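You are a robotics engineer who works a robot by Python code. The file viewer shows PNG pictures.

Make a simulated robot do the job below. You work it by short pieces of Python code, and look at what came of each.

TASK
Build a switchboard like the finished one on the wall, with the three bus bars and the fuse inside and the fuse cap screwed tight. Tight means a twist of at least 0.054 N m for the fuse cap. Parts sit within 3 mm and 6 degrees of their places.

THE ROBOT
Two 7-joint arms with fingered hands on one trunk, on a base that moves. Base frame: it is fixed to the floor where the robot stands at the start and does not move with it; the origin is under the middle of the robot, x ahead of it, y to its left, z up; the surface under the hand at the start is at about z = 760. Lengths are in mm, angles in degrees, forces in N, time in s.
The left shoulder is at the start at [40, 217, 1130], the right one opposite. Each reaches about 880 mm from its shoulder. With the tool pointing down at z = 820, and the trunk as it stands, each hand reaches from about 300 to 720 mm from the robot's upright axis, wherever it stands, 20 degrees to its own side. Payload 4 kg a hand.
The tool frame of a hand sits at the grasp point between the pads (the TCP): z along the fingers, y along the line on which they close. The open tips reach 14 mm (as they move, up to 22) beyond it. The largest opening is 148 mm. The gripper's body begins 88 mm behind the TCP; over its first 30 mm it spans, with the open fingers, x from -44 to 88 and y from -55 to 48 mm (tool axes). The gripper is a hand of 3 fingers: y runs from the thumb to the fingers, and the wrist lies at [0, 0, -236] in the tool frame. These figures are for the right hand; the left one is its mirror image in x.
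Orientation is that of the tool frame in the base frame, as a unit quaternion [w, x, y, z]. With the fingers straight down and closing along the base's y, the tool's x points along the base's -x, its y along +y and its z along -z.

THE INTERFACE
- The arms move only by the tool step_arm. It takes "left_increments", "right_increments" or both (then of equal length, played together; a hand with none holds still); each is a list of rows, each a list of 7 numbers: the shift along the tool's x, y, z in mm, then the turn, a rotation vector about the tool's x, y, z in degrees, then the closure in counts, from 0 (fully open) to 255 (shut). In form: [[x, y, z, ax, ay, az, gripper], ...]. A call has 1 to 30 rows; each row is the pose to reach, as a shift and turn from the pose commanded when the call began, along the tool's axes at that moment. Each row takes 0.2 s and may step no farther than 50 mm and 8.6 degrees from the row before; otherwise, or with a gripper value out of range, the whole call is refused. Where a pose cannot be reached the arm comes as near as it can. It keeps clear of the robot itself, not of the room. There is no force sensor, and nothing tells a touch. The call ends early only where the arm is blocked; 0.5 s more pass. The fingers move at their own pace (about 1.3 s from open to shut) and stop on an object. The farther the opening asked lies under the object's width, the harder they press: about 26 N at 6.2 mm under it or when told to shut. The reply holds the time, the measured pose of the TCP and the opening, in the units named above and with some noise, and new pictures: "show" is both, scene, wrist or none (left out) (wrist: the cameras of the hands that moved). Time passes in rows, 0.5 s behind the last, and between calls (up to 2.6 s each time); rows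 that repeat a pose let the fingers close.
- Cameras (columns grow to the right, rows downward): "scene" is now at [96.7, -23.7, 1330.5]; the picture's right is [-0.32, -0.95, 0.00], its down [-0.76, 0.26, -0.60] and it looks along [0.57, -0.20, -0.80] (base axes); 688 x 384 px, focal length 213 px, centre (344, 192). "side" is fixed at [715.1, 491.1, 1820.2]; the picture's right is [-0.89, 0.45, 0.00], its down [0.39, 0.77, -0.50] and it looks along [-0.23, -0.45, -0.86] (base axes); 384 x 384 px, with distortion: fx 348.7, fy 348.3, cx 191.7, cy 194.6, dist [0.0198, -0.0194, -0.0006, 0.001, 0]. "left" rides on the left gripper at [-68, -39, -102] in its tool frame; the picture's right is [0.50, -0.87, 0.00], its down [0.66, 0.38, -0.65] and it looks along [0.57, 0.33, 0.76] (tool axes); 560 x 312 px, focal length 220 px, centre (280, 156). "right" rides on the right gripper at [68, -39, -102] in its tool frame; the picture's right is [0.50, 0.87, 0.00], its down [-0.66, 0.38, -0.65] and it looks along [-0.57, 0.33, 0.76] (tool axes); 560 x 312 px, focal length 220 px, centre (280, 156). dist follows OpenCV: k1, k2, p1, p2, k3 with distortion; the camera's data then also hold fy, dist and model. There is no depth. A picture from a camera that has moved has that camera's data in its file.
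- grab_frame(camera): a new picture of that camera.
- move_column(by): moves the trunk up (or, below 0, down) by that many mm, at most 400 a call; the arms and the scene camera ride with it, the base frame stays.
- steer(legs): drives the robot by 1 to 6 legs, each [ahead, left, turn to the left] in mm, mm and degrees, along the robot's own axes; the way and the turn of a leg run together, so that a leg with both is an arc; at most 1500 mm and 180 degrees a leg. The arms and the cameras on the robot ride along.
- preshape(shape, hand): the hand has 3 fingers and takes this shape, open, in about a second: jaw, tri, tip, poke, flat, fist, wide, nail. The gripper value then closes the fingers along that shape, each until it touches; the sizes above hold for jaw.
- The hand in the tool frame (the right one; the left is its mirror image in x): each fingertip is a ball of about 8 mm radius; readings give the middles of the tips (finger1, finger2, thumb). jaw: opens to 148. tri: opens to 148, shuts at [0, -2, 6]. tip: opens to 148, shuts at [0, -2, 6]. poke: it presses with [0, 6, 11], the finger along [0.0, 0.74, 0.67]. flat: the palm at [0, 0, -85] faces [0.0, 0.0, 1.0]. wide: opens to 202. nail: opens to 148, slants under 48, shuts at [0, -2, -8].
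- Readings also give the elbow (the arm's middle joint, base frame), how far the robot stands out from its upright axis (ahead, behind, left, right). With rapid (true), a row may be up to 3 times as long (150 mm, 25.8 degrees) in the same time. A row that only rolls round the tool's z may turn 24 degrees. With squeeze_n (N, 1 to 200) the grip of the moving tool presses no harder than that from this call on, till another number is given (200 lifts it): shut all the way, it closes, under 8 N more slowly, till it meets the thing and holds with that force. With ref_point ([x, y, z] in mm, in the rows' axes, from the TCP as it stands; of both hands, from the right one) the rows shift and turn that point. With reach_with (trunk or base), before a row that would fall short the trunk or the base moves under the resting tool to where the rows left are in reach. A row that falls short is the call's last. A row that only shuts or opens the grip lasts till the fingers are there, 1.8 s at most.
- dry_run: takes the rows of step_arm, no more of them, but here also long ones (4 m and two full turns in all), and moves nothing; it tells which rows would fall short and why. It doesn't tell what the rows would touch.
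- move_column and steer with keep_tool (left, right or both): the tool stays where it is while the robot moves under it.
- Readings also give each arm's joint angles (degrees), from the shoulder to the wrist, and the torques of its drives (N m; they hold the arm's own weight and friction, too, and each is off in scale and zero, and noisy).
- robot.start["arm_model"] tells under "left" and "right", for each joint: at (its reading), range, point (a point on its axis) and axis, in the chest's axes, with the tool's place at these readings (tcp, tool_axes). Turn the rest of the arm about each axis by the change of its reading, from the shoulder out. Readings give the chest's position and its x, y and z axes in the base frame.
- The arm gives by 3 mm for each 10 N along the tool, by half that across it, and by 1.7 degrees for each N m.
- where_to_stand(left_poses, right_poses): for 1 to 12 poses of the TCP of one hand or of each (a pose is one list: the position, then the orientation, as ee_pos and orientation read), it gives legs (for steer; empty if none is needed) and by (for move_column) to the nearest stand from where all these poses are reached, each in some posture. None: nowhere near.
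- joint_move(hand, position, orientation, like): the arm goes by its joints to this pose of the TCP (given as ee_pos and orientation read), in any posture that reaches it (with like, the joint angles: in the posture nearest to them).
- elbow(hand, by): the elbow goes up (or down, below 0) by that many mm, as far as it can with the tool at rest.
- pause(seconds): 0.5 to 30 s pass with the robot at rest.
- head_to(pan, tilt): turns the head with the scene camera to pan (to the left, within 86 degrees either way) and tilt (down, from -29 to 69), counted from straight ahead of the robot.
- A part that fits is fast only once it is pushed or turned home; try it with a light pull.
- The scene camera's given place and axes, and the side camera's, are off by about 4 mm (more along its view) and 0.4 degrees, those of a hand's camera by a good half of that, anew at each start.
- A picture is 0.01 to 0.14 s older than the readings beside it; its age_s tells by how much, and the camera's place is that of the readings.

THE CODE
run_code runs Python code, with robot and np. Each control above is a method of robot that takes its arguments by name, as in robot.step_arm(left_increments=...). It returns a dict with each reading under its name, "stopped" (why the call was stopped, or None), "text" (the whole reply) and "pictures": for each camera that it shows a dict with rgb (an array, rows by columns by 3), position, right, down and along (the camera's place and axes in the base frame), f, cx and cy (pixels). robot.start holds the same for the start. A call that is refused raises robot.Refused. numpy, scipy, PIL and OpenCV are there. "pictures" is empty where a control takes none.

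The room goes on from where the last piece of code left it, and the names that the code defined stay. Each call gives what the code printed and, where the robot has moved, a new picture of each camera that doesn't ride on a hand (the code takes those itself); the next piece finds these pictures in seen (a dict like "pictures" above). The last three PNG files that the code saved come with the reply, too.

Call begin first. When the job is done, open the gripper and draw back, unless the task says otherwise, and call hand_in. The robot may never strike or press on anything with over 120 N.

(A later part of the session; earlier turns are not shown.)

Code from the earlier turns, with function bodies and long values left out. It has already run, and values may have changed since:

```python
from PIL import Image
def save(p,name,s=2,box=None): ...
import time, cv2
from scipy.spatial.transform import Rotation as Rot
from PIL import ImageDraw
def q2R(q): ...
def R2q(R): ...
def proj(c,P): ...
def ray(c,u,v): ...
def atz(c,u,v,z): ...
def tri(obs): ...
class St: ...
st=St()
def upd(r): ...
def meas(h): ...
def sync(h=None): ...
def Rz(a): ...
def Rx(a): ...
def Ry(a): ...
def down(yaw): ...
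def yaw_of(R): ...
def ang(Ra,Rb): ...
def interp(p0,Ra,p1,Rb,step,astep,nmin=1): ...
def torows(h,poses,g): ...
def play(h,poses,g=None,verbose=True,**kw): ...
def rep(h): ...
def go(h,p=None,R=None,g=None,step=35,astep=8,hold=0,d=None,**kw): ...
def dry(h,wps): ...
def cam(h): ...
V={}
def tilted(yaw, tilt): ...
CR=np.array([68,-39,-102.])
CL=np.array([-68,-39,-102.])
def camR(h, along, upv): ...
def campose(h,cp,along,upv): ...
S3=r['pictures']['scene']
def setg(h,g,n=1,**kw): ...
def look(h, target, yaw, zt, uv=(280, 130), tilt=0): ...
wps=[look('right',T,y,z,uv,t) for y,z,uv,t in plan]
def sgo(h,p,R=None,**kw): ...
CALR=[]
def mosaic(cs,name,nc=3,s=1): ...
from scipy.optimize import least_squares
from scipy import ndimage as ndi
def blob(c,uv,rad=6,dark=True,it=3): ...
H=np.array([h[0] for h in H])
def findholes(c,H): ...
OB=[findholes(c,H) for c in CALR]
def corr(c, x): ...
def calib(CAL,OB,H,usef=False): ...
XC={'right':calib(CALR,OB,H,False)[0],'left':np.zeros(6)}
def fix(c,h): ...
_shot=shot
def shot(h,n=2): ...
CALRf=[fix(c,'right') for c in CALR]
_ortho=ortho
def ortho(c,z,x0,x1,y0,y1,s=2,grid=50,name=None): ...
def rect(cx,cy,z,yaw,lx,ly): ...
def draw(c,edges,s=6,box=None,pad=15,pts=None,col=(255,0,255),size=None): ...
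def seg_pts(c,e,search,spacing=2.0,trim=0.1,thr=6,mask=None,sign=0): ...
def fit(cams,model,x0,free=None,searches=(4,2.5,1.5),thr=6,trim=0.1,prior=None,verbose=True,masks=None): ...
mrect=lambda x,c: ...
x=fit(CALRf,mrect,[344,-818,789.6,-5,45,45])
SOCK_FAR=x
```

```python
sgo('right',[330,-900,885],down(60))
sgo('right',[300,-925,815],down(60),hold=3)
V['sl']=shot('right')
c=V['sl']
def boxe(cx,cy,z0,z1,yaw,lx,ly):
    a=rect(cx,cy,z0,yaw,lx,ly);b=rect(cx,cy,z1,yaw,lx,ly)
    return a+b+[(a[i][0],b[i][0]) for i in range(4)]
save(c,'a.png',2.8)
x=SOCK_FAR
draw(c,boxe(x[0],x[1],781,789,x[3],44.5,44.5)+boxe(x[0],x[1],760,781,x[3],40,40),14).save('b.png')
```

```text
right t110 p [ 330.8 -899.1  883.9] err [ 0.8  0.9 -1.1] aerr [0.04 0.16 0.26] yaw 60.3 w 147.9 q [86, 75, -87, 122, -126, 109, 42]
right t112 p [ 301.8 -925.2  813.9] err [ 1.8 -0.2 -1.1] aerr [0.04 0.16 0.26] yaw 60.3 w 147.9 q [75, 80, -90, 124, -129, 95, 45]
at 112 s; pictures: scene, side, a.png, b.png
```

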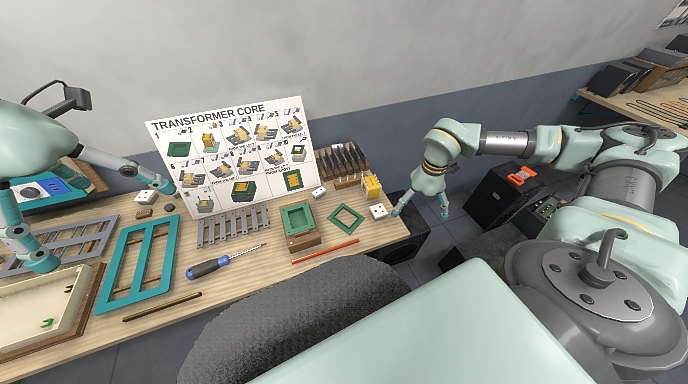

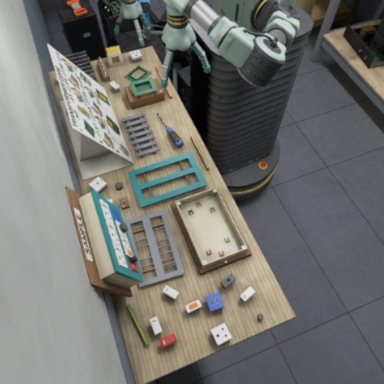

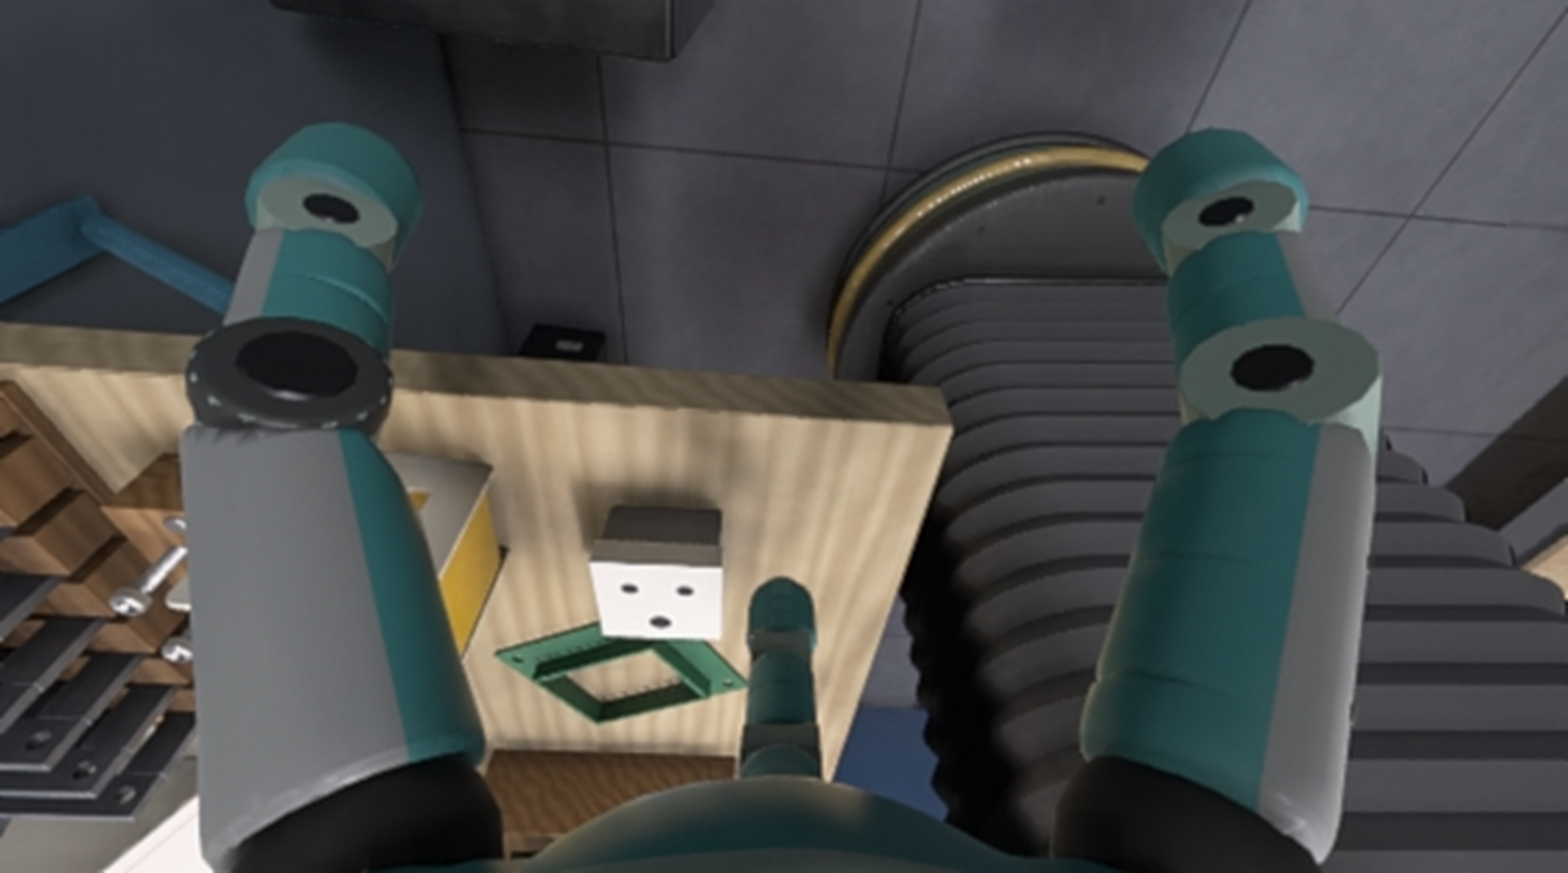

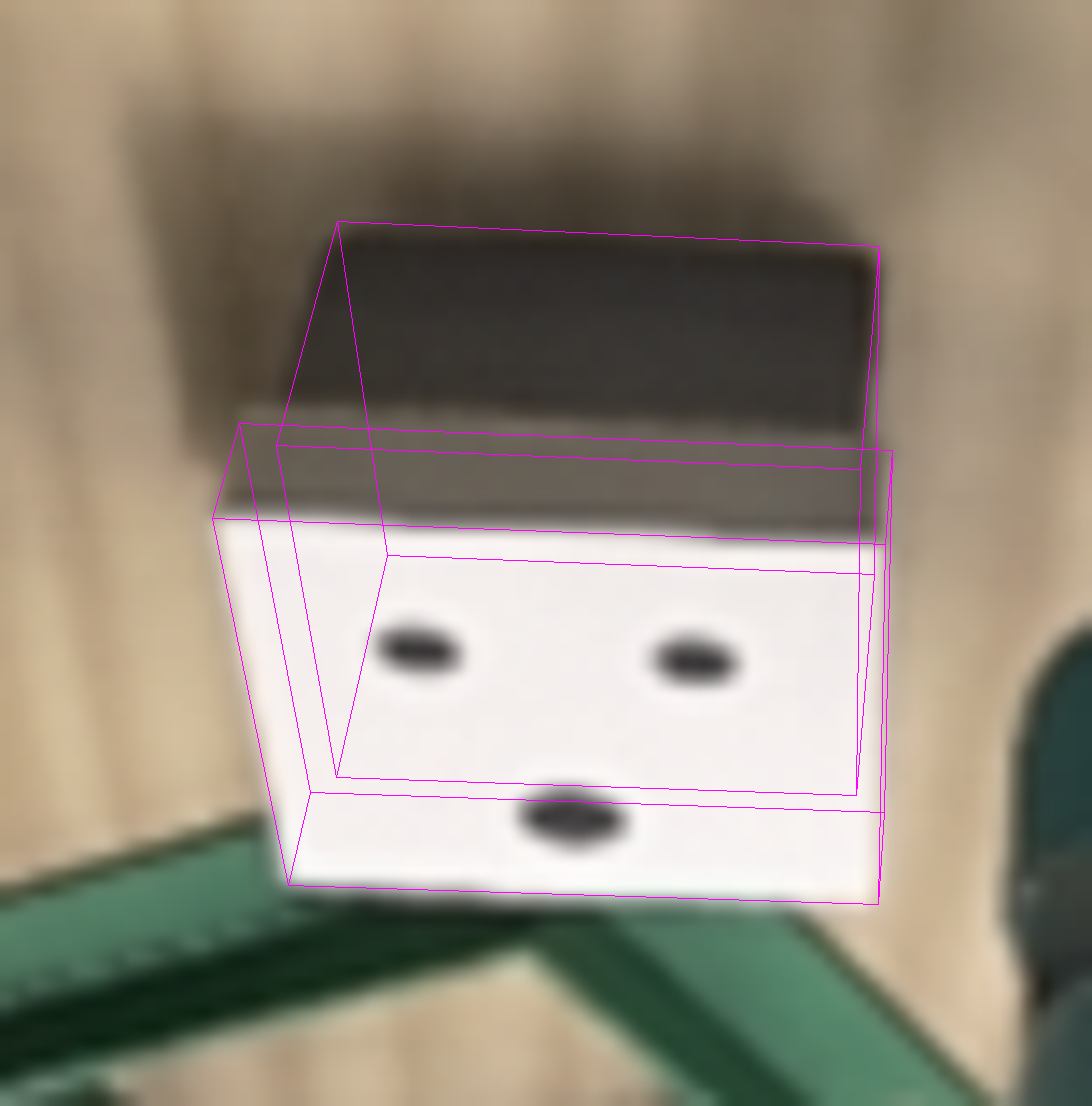

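```python
sgo('right',[320,-900,890],down(60))
sgo('right',[290,-730,850],down(60),hold=3)
V['rb1']=shot('right')
sgo('right',[300,-640,870],down(90),hold=3)
V['rb2']=shot('right')
save(V['rb1'],'a.png',2.8);save(V['rb2'],'b.png',2.8)
```

```text
right t113 p [ 320.8 -900.8  889.4] err [ 0.8 -0.8 -0.6] aerr [0.04 0.16 0.26] yaw 60.3 w 147.9 q [84, 76, -85, 124, -127, 110, 42]
right t115 p [ 292.2 -730.5  850.6] err [ 2.2 -0.5  0.6] aerr [-0.06  0.1   0.26] yaw 60.3 w 147.9 q [76, 51, -84, 138, -138, 114, 78]
right t116 p [ 301.3 -640.   869.8] err [ 1.3  0.  -0.2] aerr [0.16 0.16 0.08] yaw 90.1 w 147.9 q [82, 34, -87, 133, -134, 114, 61]
at 116 s; pictures: scene, side, a.png, b.png
```

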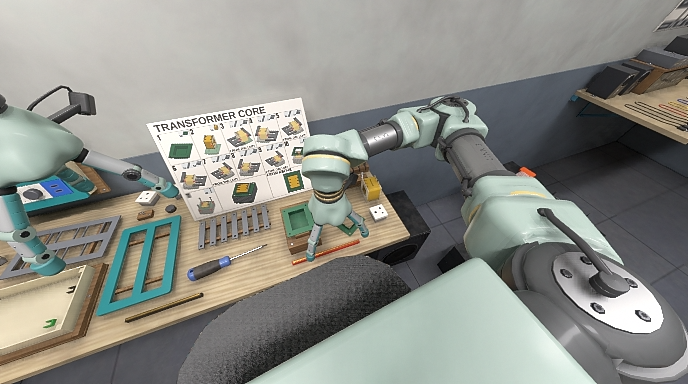

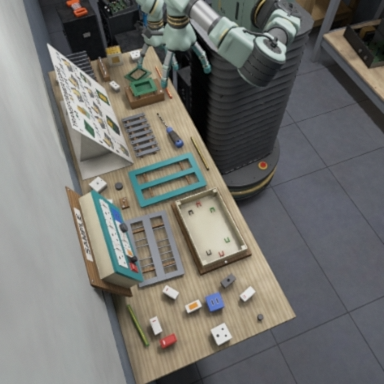

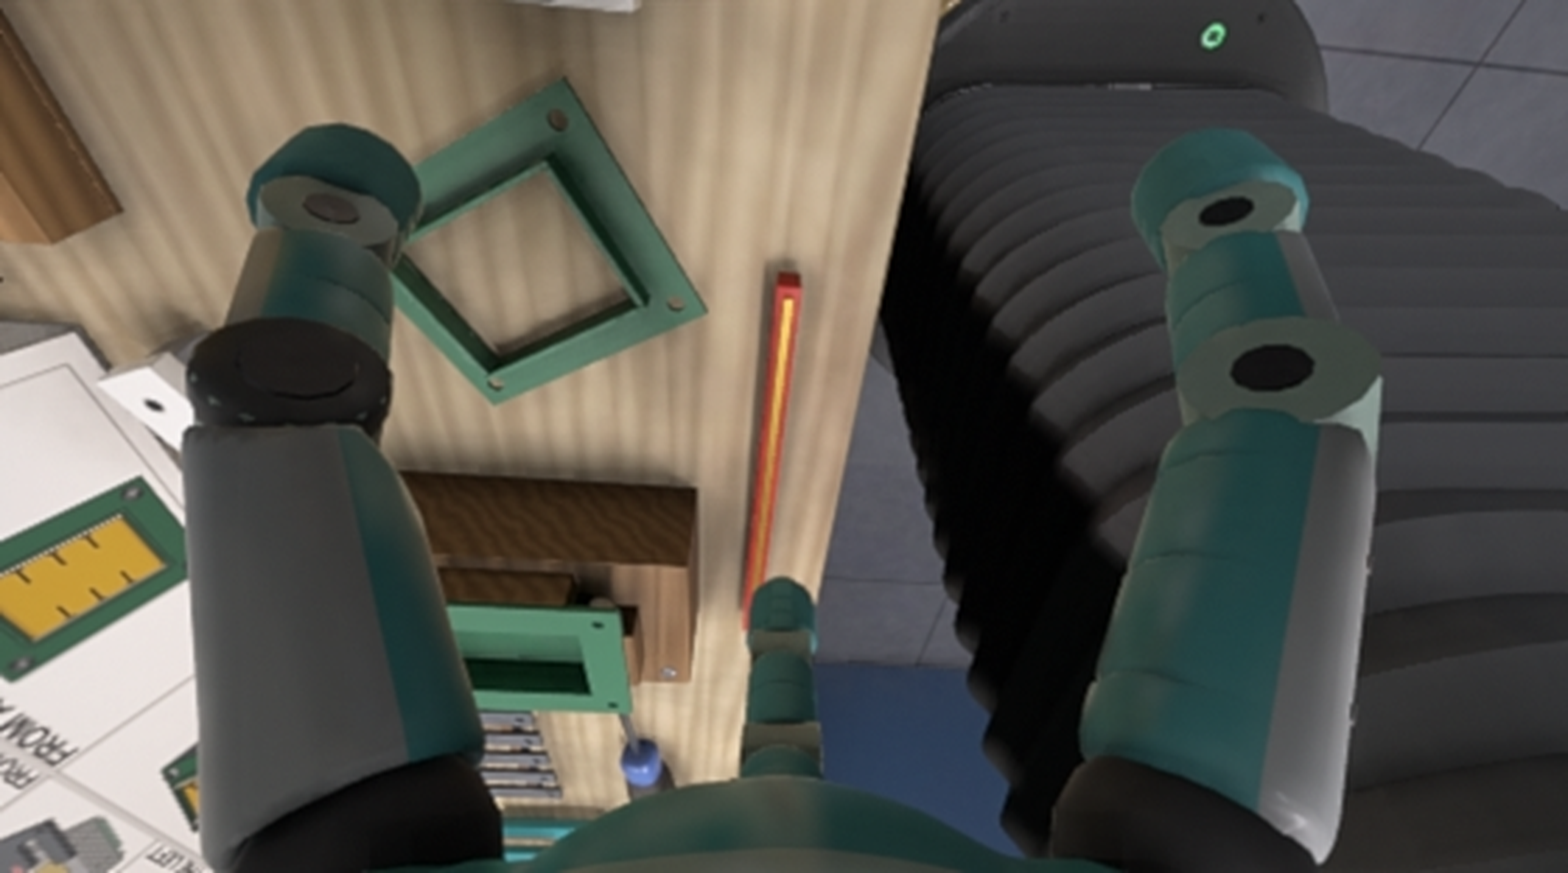

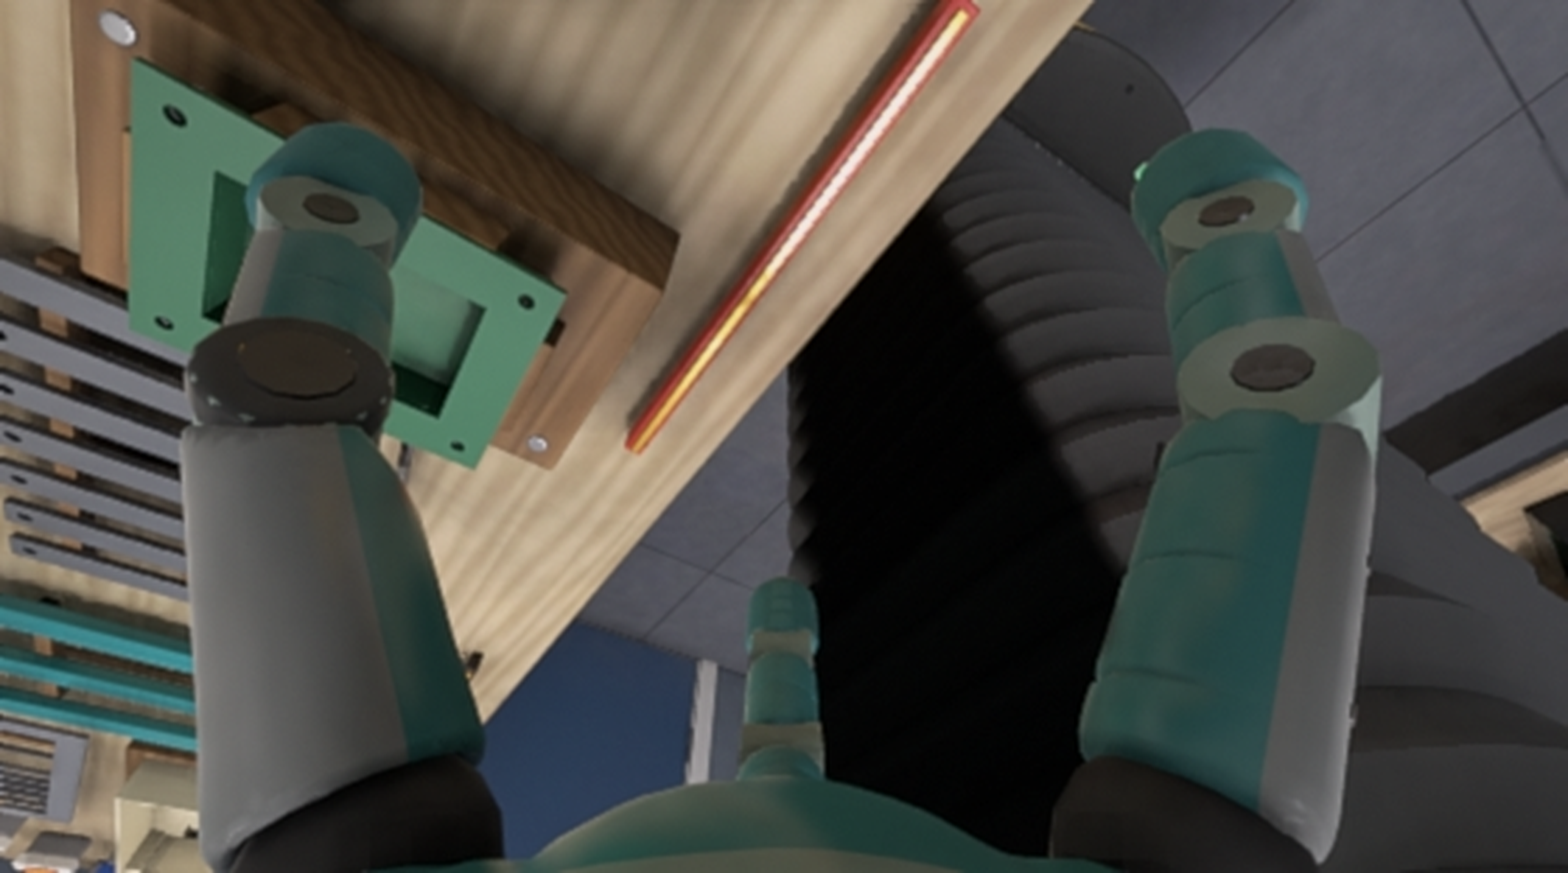

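```python
def box_edges(c,ctr,R,dims,mode='sil'):
    # mode: sil = outline only; vis = all visible; top = outline + top-face edges
    ctr=np.asarray(ctr,float);h=np.asarray(dims,float)/2
    cl=R.T@((c.get('_p0',c['position']))-ctr)
    front=lambda ax,s: s*cl[ax]>h[ax]
    E=[]
    for ax in range(3):
        a,b=[k for k in range(3) if k!=ax]
        for sa in(-1,1):
            for sb in(-1,1):
                fa,fb=front(a,sa),front(b,sb)
                use=(fa!=fb) or (fa and fb and (mode=='vis' or (mode=='top' and b==2 and sb==1)))
                p=np.zeros(3);p[a]=sa*h[a];p[b]=sb*h[b];q=p.copy();p[ax]=-h[ax];q[ax]=h[ax]
                E.append((ctr+R@p,ctr+R@q) if use else (ctr+R@p,ctr+R@p+1e-6))
    return E
def tips_mask(c):
    # rough finger mask from the colour of the open hand: capsules from knuckle to tip
    p,R=c['tcp'];m=np.zeros(c['rgb'].shape[:2],np.uint8)
    for t in c['tips']:
        t=np.array(t,float);u=np.r_[t[:2],0]/np.linalg.norm(t[:2]);r=np.linalg.norm(t[:2])
        knee=u*(min(82,52+0.3*r))+[0,0,-32];base=u*45+[0,0,-85]
        for a,b,rad in((t,knee,11.5),(knee,base,13)):
            for s in np.linspace(0,1,14):
                P=p+R@(a+(b-a)*s);z=(P-c['position'])@c['along']
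                if z>15:
                    uv=proj(c,P);cv2.circle(m,(int(uv[0]),int(uv[1])),int(rad*c['f']/z*1.05+1),1,-1)
    return m>0
_shot2=shot
def shot(h,n=2):
    c=_shot2(h,n);c['mask']=tips_mask(c);return c
for c in CALRf+[V['rb1'],V['rb2'],V['sl']]: c['mask']=tips_mask(c)
mbar=lambda x,c:box_edges(c,[x[0],x[1],760+x[5]/2],Rz(x[2]),[x[3],x[4],x[5]])
cs=[V['rb1'],V['rb2'],CALRf[3],CALRf[4],CALRf[7],CALRf[2],CALRf[10],CALRf[11]]
print(atz(V['rb1'],789/2.8,286/2.8,768),atz(V['rb2'],634/2.8,449/2.8,768))
A=atz(V['rb1'],789/2.8,286/2.8,768);B=atz(V['rb2'],634/2.8,449/2.8,768)
x=fit(cs,mbar,[*(A+B)[:2]/2,np.degrees(np.arctan2(-(B-A)[0],(B-A)[1])),8,np.linalg.norm(B-A),8],searches=(3,2,1.5))
REDBAR=x
draw(cs[0],mbar(x,cs[0]),7,pts=fit.pts[0]).save('a.png');draw(cs[1],mbar(x,cs[1]),6,pts=fit.pts[1]).save('b.png')
c=cs[0];save(np.where(c['mask'][...,None],c['rgb']//2+np.array([80,0,0],np.uint8),c['rgb']),'c.png',1.5)
```

```text
[ 288.66 -715.39  768.  ] [ 306.37 -516.88  768.  ]
fit [ 296.36 -614.2    -5.63    4.99  204.56    7.  ] n 700 mad 0.27 inl 0.78
at 116 s; pictures: a.png, b.png, c.png
```

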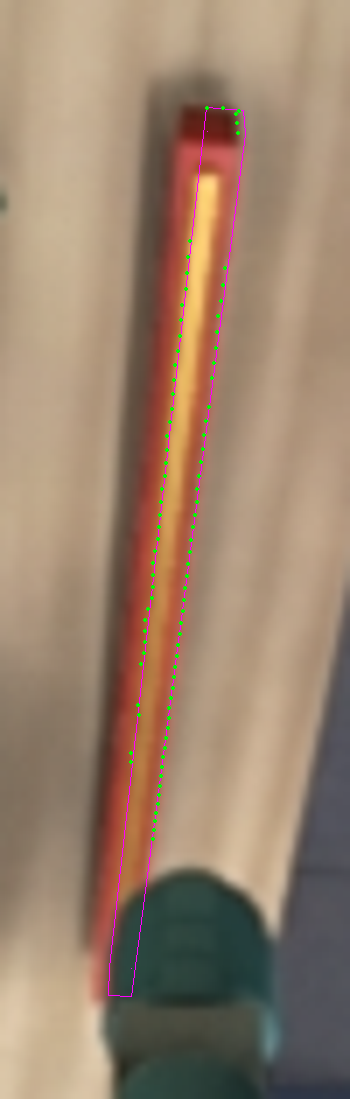

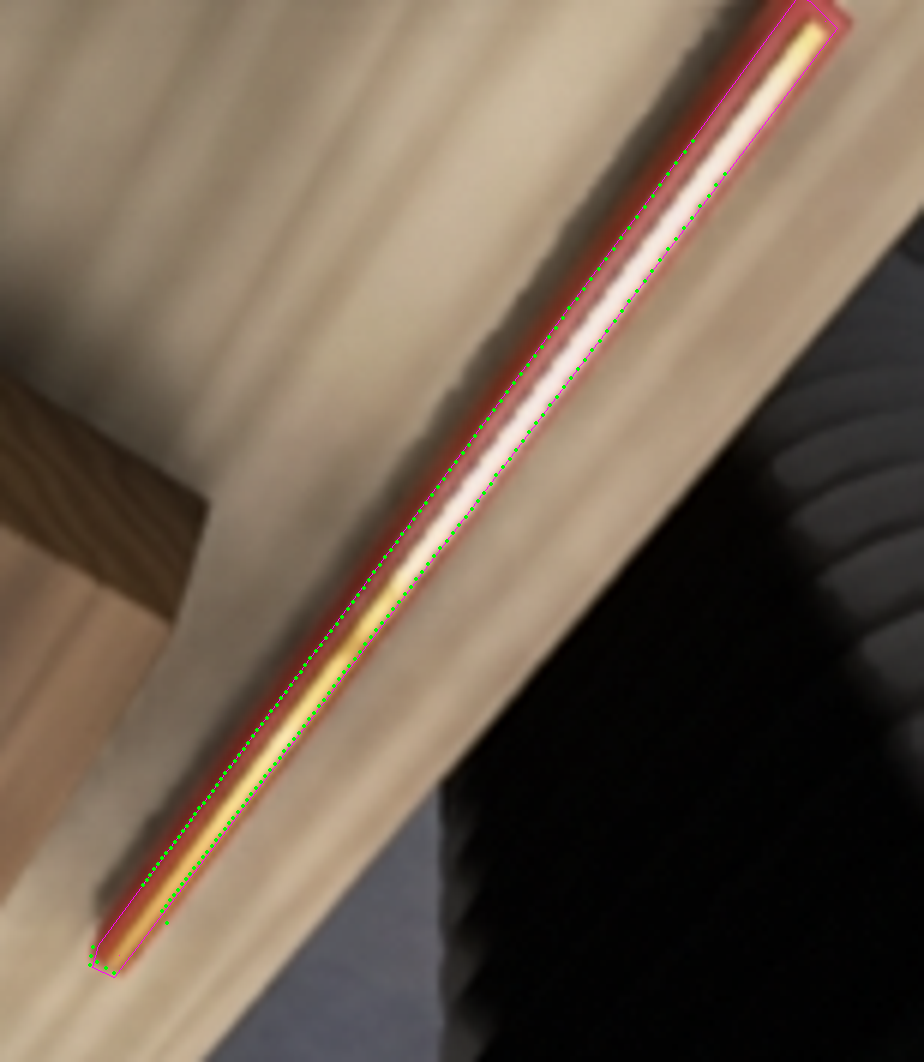

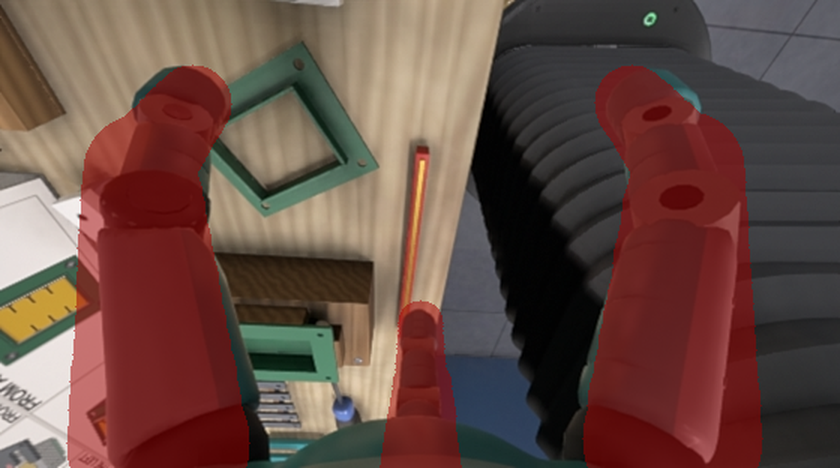

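```python
def toolcam(h):
    if h=='right': a=np.array([-0.57,0.33,0.76]);r_=np.array([.5,.866,0]);C=CR
    else: a=np.array([0.57,0.33,0.76]);r_=np.array([.5,-.866,0]);C=CL
    a/=np.linalg.norm(a)
    return dict(position=C,right=r_,down=np.cross(a,r_),along=a,f=219.6,cx=280.,cy=156.)
TC=corr(toolcam('right'),XC['right'])
def onx(u,v,x=10):
    d=ray(TC,u,v);p=TC['position'];return p+d*(x-p[0])/d[0]
print('open',onx(330/2.8,207/2.8),onx(295/2.8,367/2.8),onx(330/2.8,830/2.8))
print('tip160',onx(287/1.4,593/1.4-312),onx(182/1.4,620/1.4-312))
print('nail160',onx(1037/1.4-560,581/1.4-312),onx(930/1.4-560,619/1.4-312))
ims=[]
for shape,g in [('tip',190),('tip',215),('tip',232),('nail',215)]:
    if shape!=st.last['right_shape']: upd(robot.preshape(shape=shape,hand='right'))
    setg('right',g,2);ims.append(shot('right'));print(st.last['right_fingertips'])
mosaic(ims,'a.png',2,1.4)
save(robot.grab_frame(camera='scene')['pictures']['scene'],'b.png',8,(280,160,390,280))
upd(robot.preshape(shape='tip',hand='right'));st.grip['right']=0
```

```text
open [ 10.   -78.22 -17.26] [ 10.   -66.39 -47.89] [ 10.   -42.96 -88.28]
tip160 [ 10.   -43.9  -16.15] [ 10.   -61.38 -44.11]
nail160 [ 10.   -53.98 -17.82] [ 10.   -66.79 -47.69]
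[[21.4, 13.3, 6.4], [-24.0, 13.1, 6.2], [-0.3, -27.7, 5.3]]
[[16.5, 9.2, 4.8], [-15.6, 7.9, 6.2], [0.5, -18.9, 6.1]]
[[12.2, 6.7, 6.2], [-12.3, 7.5, 5.8], [0.0, -14.1, 6.4]]
[[12.6, 8.6, -9.9], [-13.0, 7.7, -10.3], [0.6, -17.0, -9.5]]
at 126 s; pictures: scene, side, a.png, b.png
```

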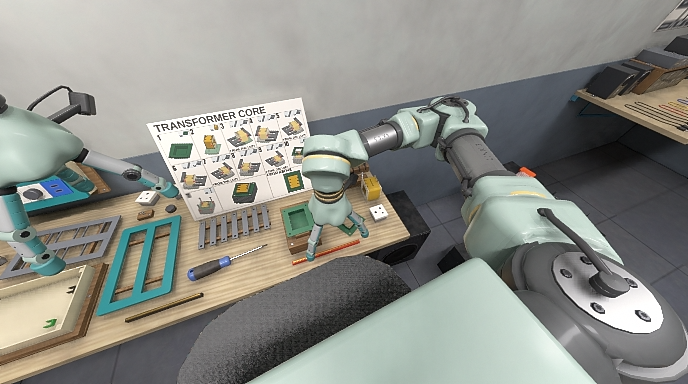

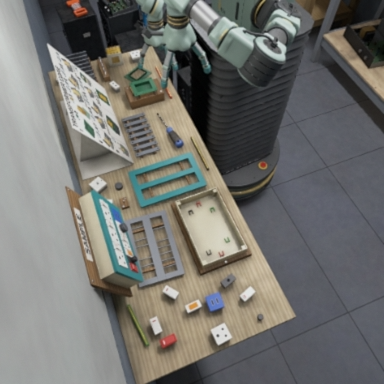

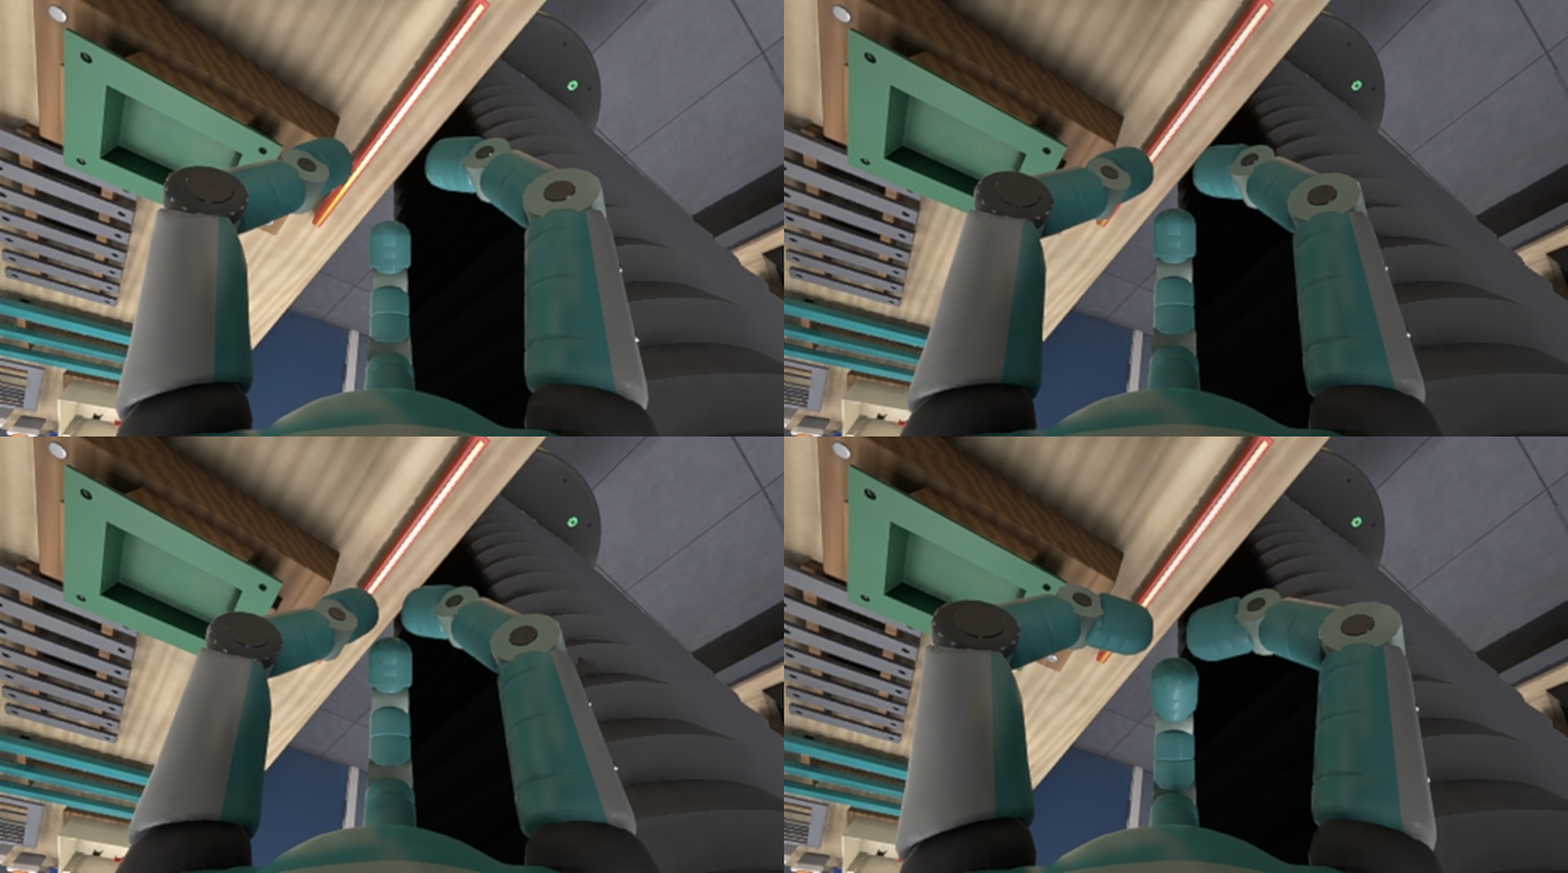

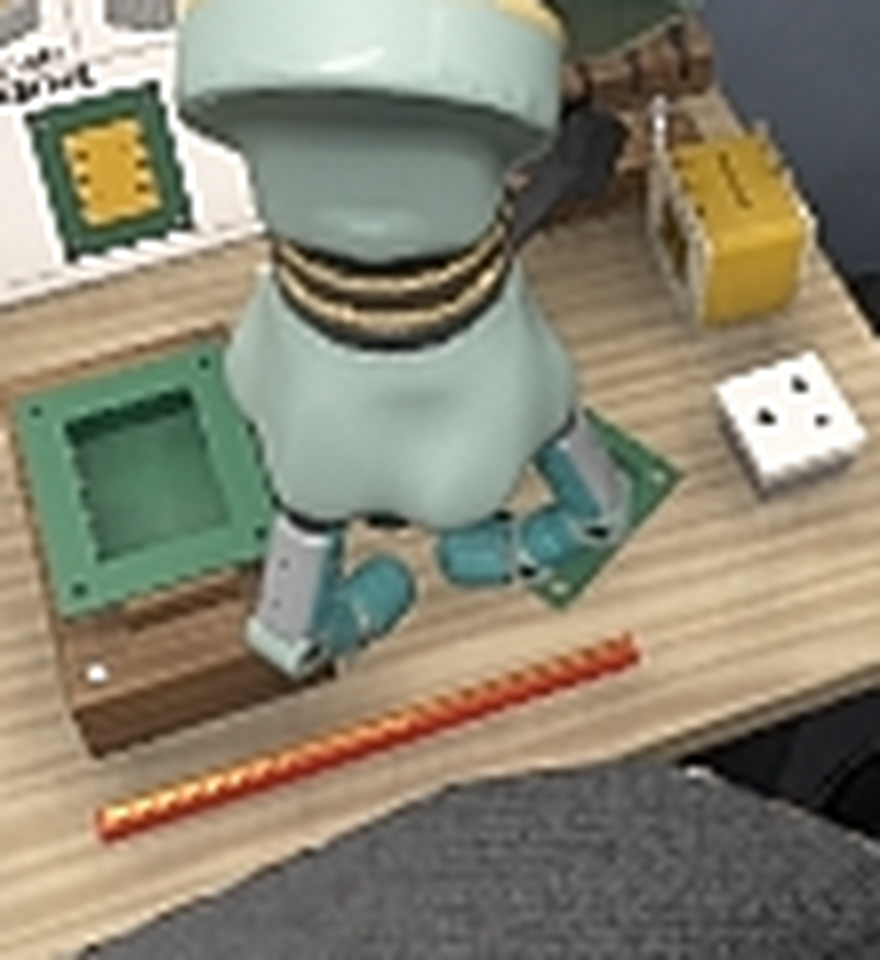

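```python
for nm,a,b in [('190',(304,163),(205,187)),('215',(325,172),(229,189)),('232',(338,175),(245,195))]:
    print(nm,onx(a[0]/1.4,a[1]/1.4),onx(b[0]/1.4,b[1]/1.4))
def g2r(g): return 82-g*74/255.
def r2g(r): return float(np.clip((82-r)*255/74.,0,255))
c=V['rb1'];print('jig',atz(c,697/2.8,488/2.8,760),atz(c,400/2.8,470/2.8,760))
print(tri([(V['rb1'],697/2.8,488/2.8),(V['rb2'],680/2.8,235/2.8)]),tri([(V['rb1'],690/2.8,566/2.8),(V['rb2'],664/2.8,290/2.8)]),tri([(V['rb1'],622/2.8,608/2.8),(V['rb2'],565/2.8,290/2.8)]))
def feat(c,f):
    d={k:v for k,v in c.items() if k!='_f'};a=c['rgb'].astype(float);g=f(a[...,0],a[...,1],a[...,2]);d['rgb']=np.repeat(np.clip(g,0,255)[...,None],3,2).astype(np.uint8);return d
def closef(c,f,k=7):
    d=feat(c,f);d['rgb']=cv2.morphologyEx(d['rgb'],cv2.MORPH_CLOSE,cv2.getStructuringElement(cv2.MORPH_ELLIPSE,(k,k)));return d
redf=lambda r,g,b:400*(r-g)/(r+g+b+30)
cs2=[closef(c,redf) for c in cs]
x=fit(cs2,mbar,[297.5,-615,-5.3,8,203,10],searches=(3,2,1.5))
REDBAR=x
draw(cs[0],mbar(x,cs[0]),7,pts=fit.pts[0]).save('a.png');draw(cs[1],mbar(x,cs[1]),6,pts=fit.pts[1]).save('b.png')
```

```text
190 [ 10.   -38.39 -15.69] [ 10.   -57.08 -42.57]
215 [ 10.   -31.17 -15.41] [ 10.   -52.5  -40.17]
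232 [ 10.   -26.7  -13.78] [ 10.   -48.65 -40.09]
jig [ 328.69 -613.53  760.  ] [ 455.46 -625.32  760.  ]
(array([ 328.33, -614.34,  760.93]), [[0.2, 0.1], [-0.1, -0.2]]) (array([ 327.62, -614.55,  803.26]), [[-0.5, -0.3], [0.5, 0.6]]) (array([ 352.18, -609.54,  818.74]), [[-0.7, -0.3], [0.7, 0.8]])
fit [ 297.11 -617.51   -5.58    7.8   196.57   12.81] n 755 mad 0.24 inl 0.77
at 126 s; pictures: a.png, b.png
```

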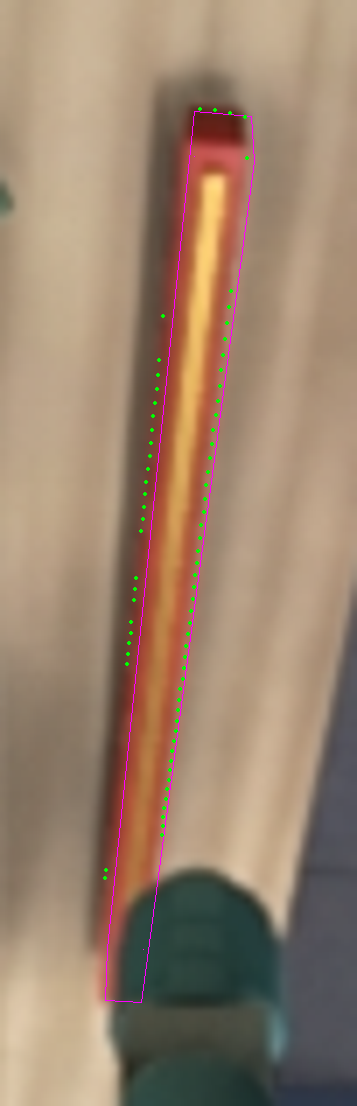

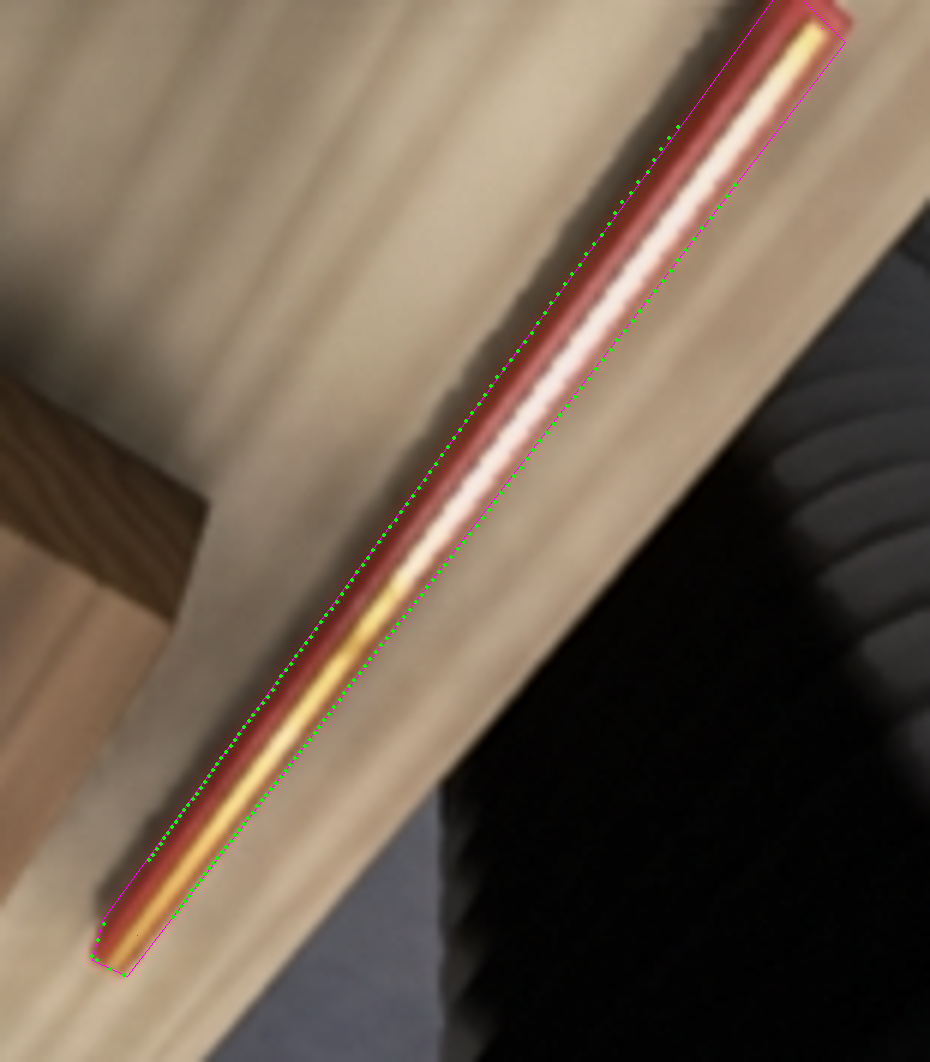

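```python
_r=[8,14.5,19.5,27,35,53,82];_J3r=[21,26.7,31.2,38.4,43.9,57,78.2];_J3z=[-13,-13.8,-15.4,-15.7,-16.2,-17,-17.3];_J2r=[44,48.7,52.5,57.1,61.4,67,66.4];_J2z=[-39,-40,-40.2,-42.6,-44.1,-47.5,-47.9]
FD=[np.array([.866,.5,0]),np.array([-.866,.5,0]),np.array([0,-1.,0])]
def spheres(h,rs,tips=None):
    S=[]
    rs=[rs]*3 if np.isscalar(rs) else rs
    dirs=FD if tips is None else [np.r_[t[:2],0]/np.linalg.norm(t[:2]) for t in tips]
    for k,(u,r) in enumerate(zip(dirs,rs)):
        Z=np.array([0,0,1.])
        P=[u*r+Z*(6 if tips is None else tips[k][2]),u*np.interp(r,_r,_J3r)+Z*np.interp(r,_r,_J3z),u*np.interp(r,_r,_J2r)+Z*np.interp(r,_r,_J2z),u*38+Z*-96]
        for a,b,ra,rb in((P[0],P[1],8.3,10),(P[1],P[2],10,12),(P[2],P[3],12,12)):
            for s in np.linspace(0,1,7): S.append([*(a+(b-a)*s),ra+(rb-ra)*s])
    return np.array(S)
def body(h):
    sx=1 if h=='right' else -1
    S=[[0,0,z,50] for z in(-125,-140)]+[[0,0,z,42] for z in(-165,-190)]+[[0,0,-236,68]]+[[sx*76,-44,-112,22],[sx*55,-32,-125,18]]
    return np.array(S,float)
def tips_mask(c):
    p,R=c['tcp'];m=np.zeros(c['rgb'].shape[:2],np.uint8)
    for s in spheres(c['hand'],[np.linalg.norm(t[:2]) for t in c['tips']],c['tips']):
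        P=p+R@s[:3];z=(P-c['position'])@c['along']
        if z>15:
            uv=proj(c,P);cv2.circle(m,(int(uv[0]),int(uv[1])),int(s[3]*c['f']/z*1.15+2),1,-1)
    return m>0
OBS={}
def addbox(name,cx,cy,z0,z1,yaw,lx,ly,R=None): OBS[name]=(np.array([cx,cy,(z0+z1)/2.]),Rz(yaw) if R is None else R,np.array([lx,ly,z1-z0])/2.)
def clear(h,p,R,rs,skip=(),n=4):
    S=np.vstack([spheres(h,rs),body(h)]);P=np.asarray(p)+S[:,:3]@R.T;out=[]
    for k,(c,Rb,hb) in OBS.items():
        if k in skip: continue
        q=abs((P-c)@Rb)-hb;d=np.linalg.norm(np.maximum(q,0),axis=1)+np.minimum(q.max(1),0)-S[:,3];out.append((round(float(d.min()),1),k))
    return sorted(out)[:n]
addbox('jig',328.3+80*0.996+47*0.083,-614.3-80*0.083+47*0.996,760,803.3,-4.7,160,94)
addbox('jigtop',410,-567,803,819,-4.7,115,90)
addbox('lid',378,-712,760,772,24,85,72)
def arrive(h,p,R=None,g=None,tol=0.6,atol=0.3,it=3,verbose=True,**kw):
    R=st.cmd[h][1] if R is None else R;p=np.array(p,float)
    kw.setdefault('hold',2)
    go(h,p,R,g,verbose=False,**kw)
    for k in range(it):
        if st.stopped: break
        pm,Rm=meas(h);e=pm-p;rv=Rot.from_matrix(Rm@R.T).as_rotvec()
        if np.linalg.norm(e)<tol*1.3 and np.degrees(np.linalg.norm(rv))<atol: break
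        st.cmd[h]=(p+0.75*e,Rot.from_rotvec(0.75*rv).as_matrix()@R)
        go(h,p,R,verbose=False,hold=2)
    if verbose: rep(h)
def turn_to(h,yaw,p=None,**kw):
    # yaw in the hand's unwrapped range
    y0=yaw_of(st.cmd[h][1]);lo=-60 if h=='right' else -120
    q7=st.last[h+'_joint angles'][6];est=(120-q7) if h=='right' else (60+q7)
    y0=y0+360*round((est-y0)/360.)
    p0=st.cmd[h][0];p=p0 if p is None else np.array(p,float)
    n=max(1,int(np.ceil(abs(yaw-y0)/8)),int(np.ceil(np.linalg.norm(p-p0)/35)))
    Rt=st.cmd[h][1];tl=Rot.from_matrix(down(y0).T@Rt).as_rotvec()
    n=max(n,int(np.ceil((abs(yaw-y0)+np.degrees(np.linalg.norm(tl)))/8)))
    return play(h,[(p0+(p-p0)*k/n,down(y0+(yaw-y0)*k/n)@Rot.from_rotvec(tl*(1-k/n)).as_matrix()) for k in range(1,n+1)],**kw)
yb=-5.5;Rg=down(yb+270);bc=np.array([297.3,-616,765.])
pg=bc+Rz(yb)@np.array([0,-50,0])+Rg@np.array([0,4,0]);pg[2]=774.7
print(pg,clear('right',pg,Rg,23),clear('right',pg,Rg,16))
turn_to('right',yb+270,[300,-665,880])
arrive('right',[pg[0],pg[1],830],Rg,g=r2g(24))
V['rb3']=shot('right');c=V['rb3'];draw(c,mbar([*bc[:2],yb,8,200,10],c),3,box=(0,0,560,312)).save('a.png')
```

```text
[ 296.49 -666.15  774.7 ] [(1.5, 'jig'), (9.1, 'lid'), (13.4, 'jigtop')] [(4.3, 'jig'), (13.0, 'lid'), (17.9, 'jigtop')]
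right t132 p [ 301.9 -664.9  879. ] err [ 1.9  0.1 -1. ] aerr [-0.07  0.25  0.15] yaw -95.4 w 148.0 q [106, 36, -114, 135, -115, 84, -102]
right t136 p [ 298.5 -666.2  830.7] err [ 2.01 -0.05  0.7 ] aerr [ 0.15 -0.33 -0.09] yaw -95.6 w 31.4 q [100, 35, -118, 135, -124, 81, -98]
at 136 s; pictures: scene, side, a.png
```

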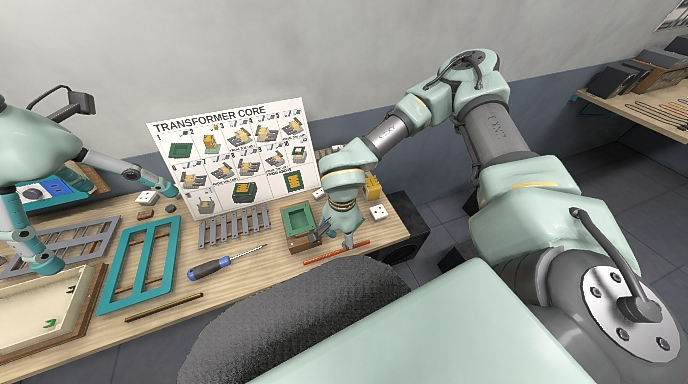

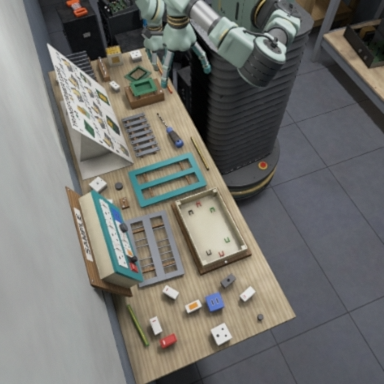

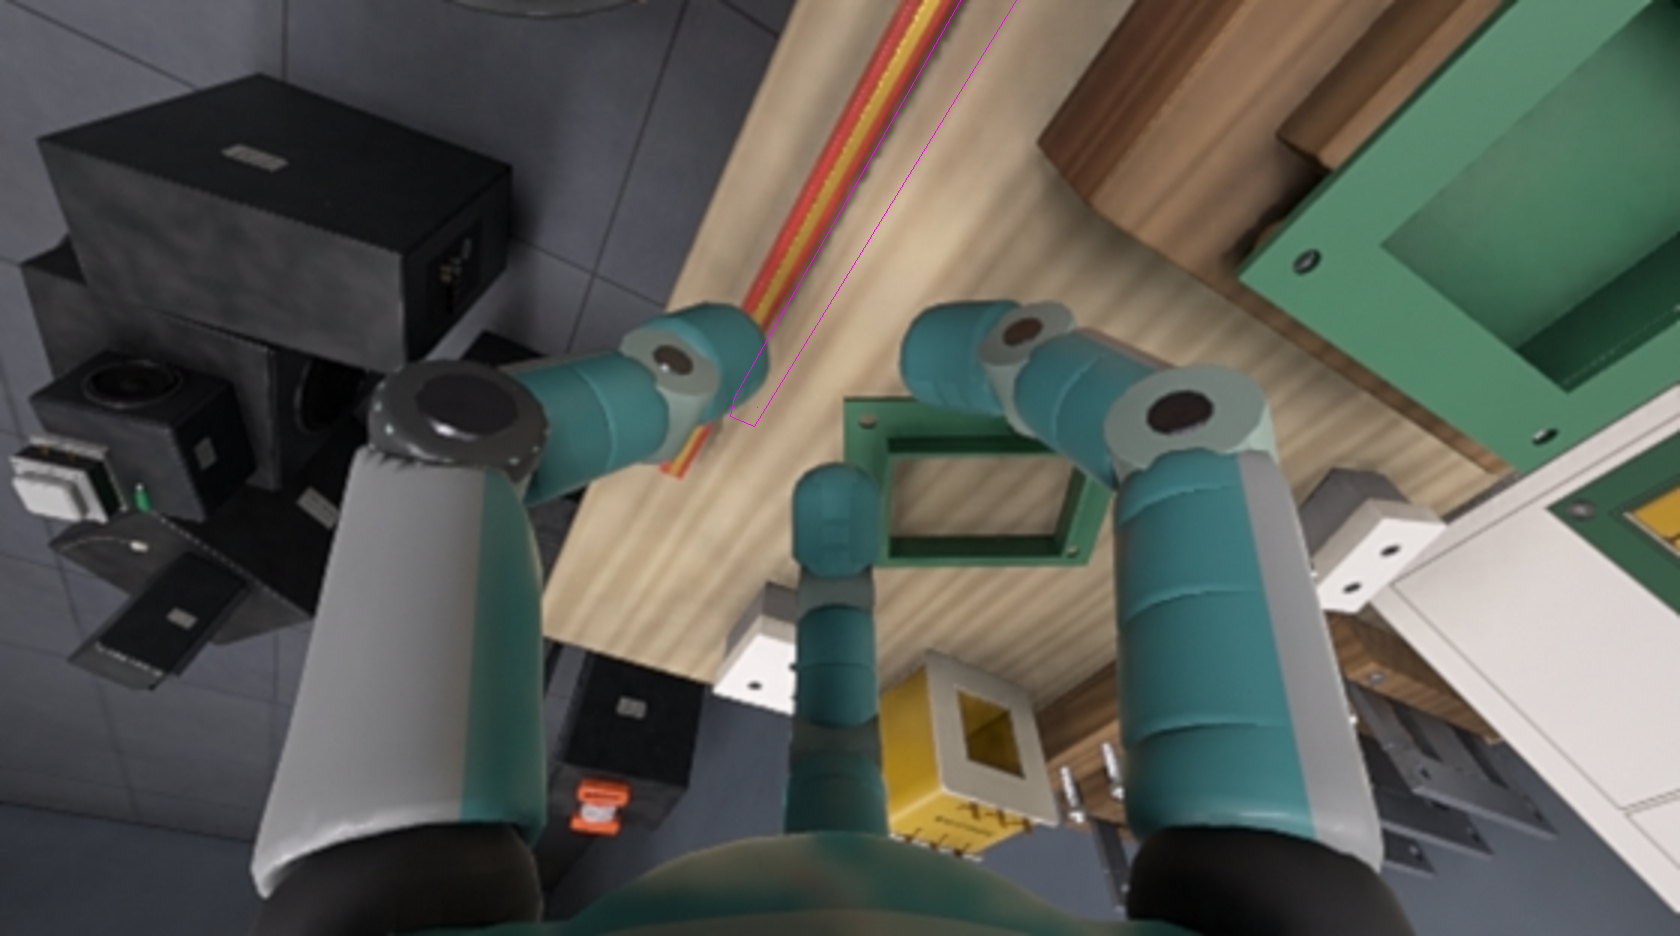

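```python
for k in range(2):
    pm,Rm=meas('right');tgt=np.array([296.5,-666.1,830]);e=pm-tgt
    st.cmd['right']=(tgt+e,st.cmd['right'][1]);r=go('right',tgt,hold=2)
print(r['text'])
go('right',[300,-680,880],g=0,hold=3)
V['rb4']=shot('right');c=V['rb4'];draw(c,mbar([*bc[:2],yb,8,200,10],c),3,box=(0,0,560,312)).save('a.png')
S4=robot.grab_frame(camera='scene')['pictures']['scene']
a=ortho(S3,765,230,560,-900,-450,2);b=ortho(S4,765,230,560,-900,-450,2)
mosaic([a,b],'b.png',2)
```

```text
right t136 p [ 294.9 -665.   829.9] err [-1.6  1.1 -0.1] aerr [ 0.15 -0.33 -0.09] yaw -95.6 w 31.4 q [99, 35, -118, 135, -124, 81, -97]
right t137 p [ 295.7 -667.5  830.3] err [-0.8 -1.4  0.3] aerr [ 0.15 -0.17 -0.09] yaw -95.6 w 31.4 q [100, 35, -118, 135, -124, 81, -98]
time: 137.2
left_ee_pos: [355.8, -311.0, 1092.4]
left_orientation: [-0.001, -0.001, 1.0, -0.001]
left_grip_width: 147.8
left_shape: jaw
left_fingertips: [[-71.1, 40.7, 6.0], [70.8, 40.7, 6.3], [-1.0, -82.5, 6.0]]
left_joint angles: [114.3, 45.7, -84.2, 114.5, -111.3, 129.7, -64.0]
left_joint torques: [13.48, -2.81, 5.62, -2.2, 0.04, -0.09, 0.03]
left_elbow: [243.3, -63.6, 1255.7]
right_ee_pos: [295.7, -667.5, 830.3]
right_orientation: [0.0, 0.741, 0.672, 0.002]
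right_grip_width: 31.4
right_shape: tip
right_fingertips: [[19.8, 12.4, 6.2], [-20.8, 12.2, 6.0], [-0.4, -24.6, 5.7]]
right_joint angles: [99.5, 35.0, -118.1, 134.8, -124.3, 81.1, -97.7]
right_joint torques: [11.57, -0.53, 3.93, 1.7, 0.15, -0.28, -0.03]
right_elbow: [308.8, -924.0, 1174.5]
right joints allow a turn about the tool's z of: [310.0, -90.0]
trunk travel left (down, up): [-308.0, 198.0]
robot x, y, heading: [-49.1, -518.4, -0.3]
stands out: [496.0, 276.0, 524.0, 479.0]
chest position: [-41.2, -520.0, 1136.1]
chest axes: [[1.0, -0.0011, -0.0042], [0.0011, 1.0, -0.0003], [0.0042, 0.0003, 1.0]]
head pan, tilt: [-25.0, 50.0]
right t139 p [ 299.7 -680.7  879.9] err [-0.3 -0.7 -0.1] aerr [ 0.15 -0.33 -0.09] yaw -95.6 w 146.5 q [107, 39, -115, 136, -116, 84, -104]
at 139 s; pictures: scene, side, a.png, b.png
```

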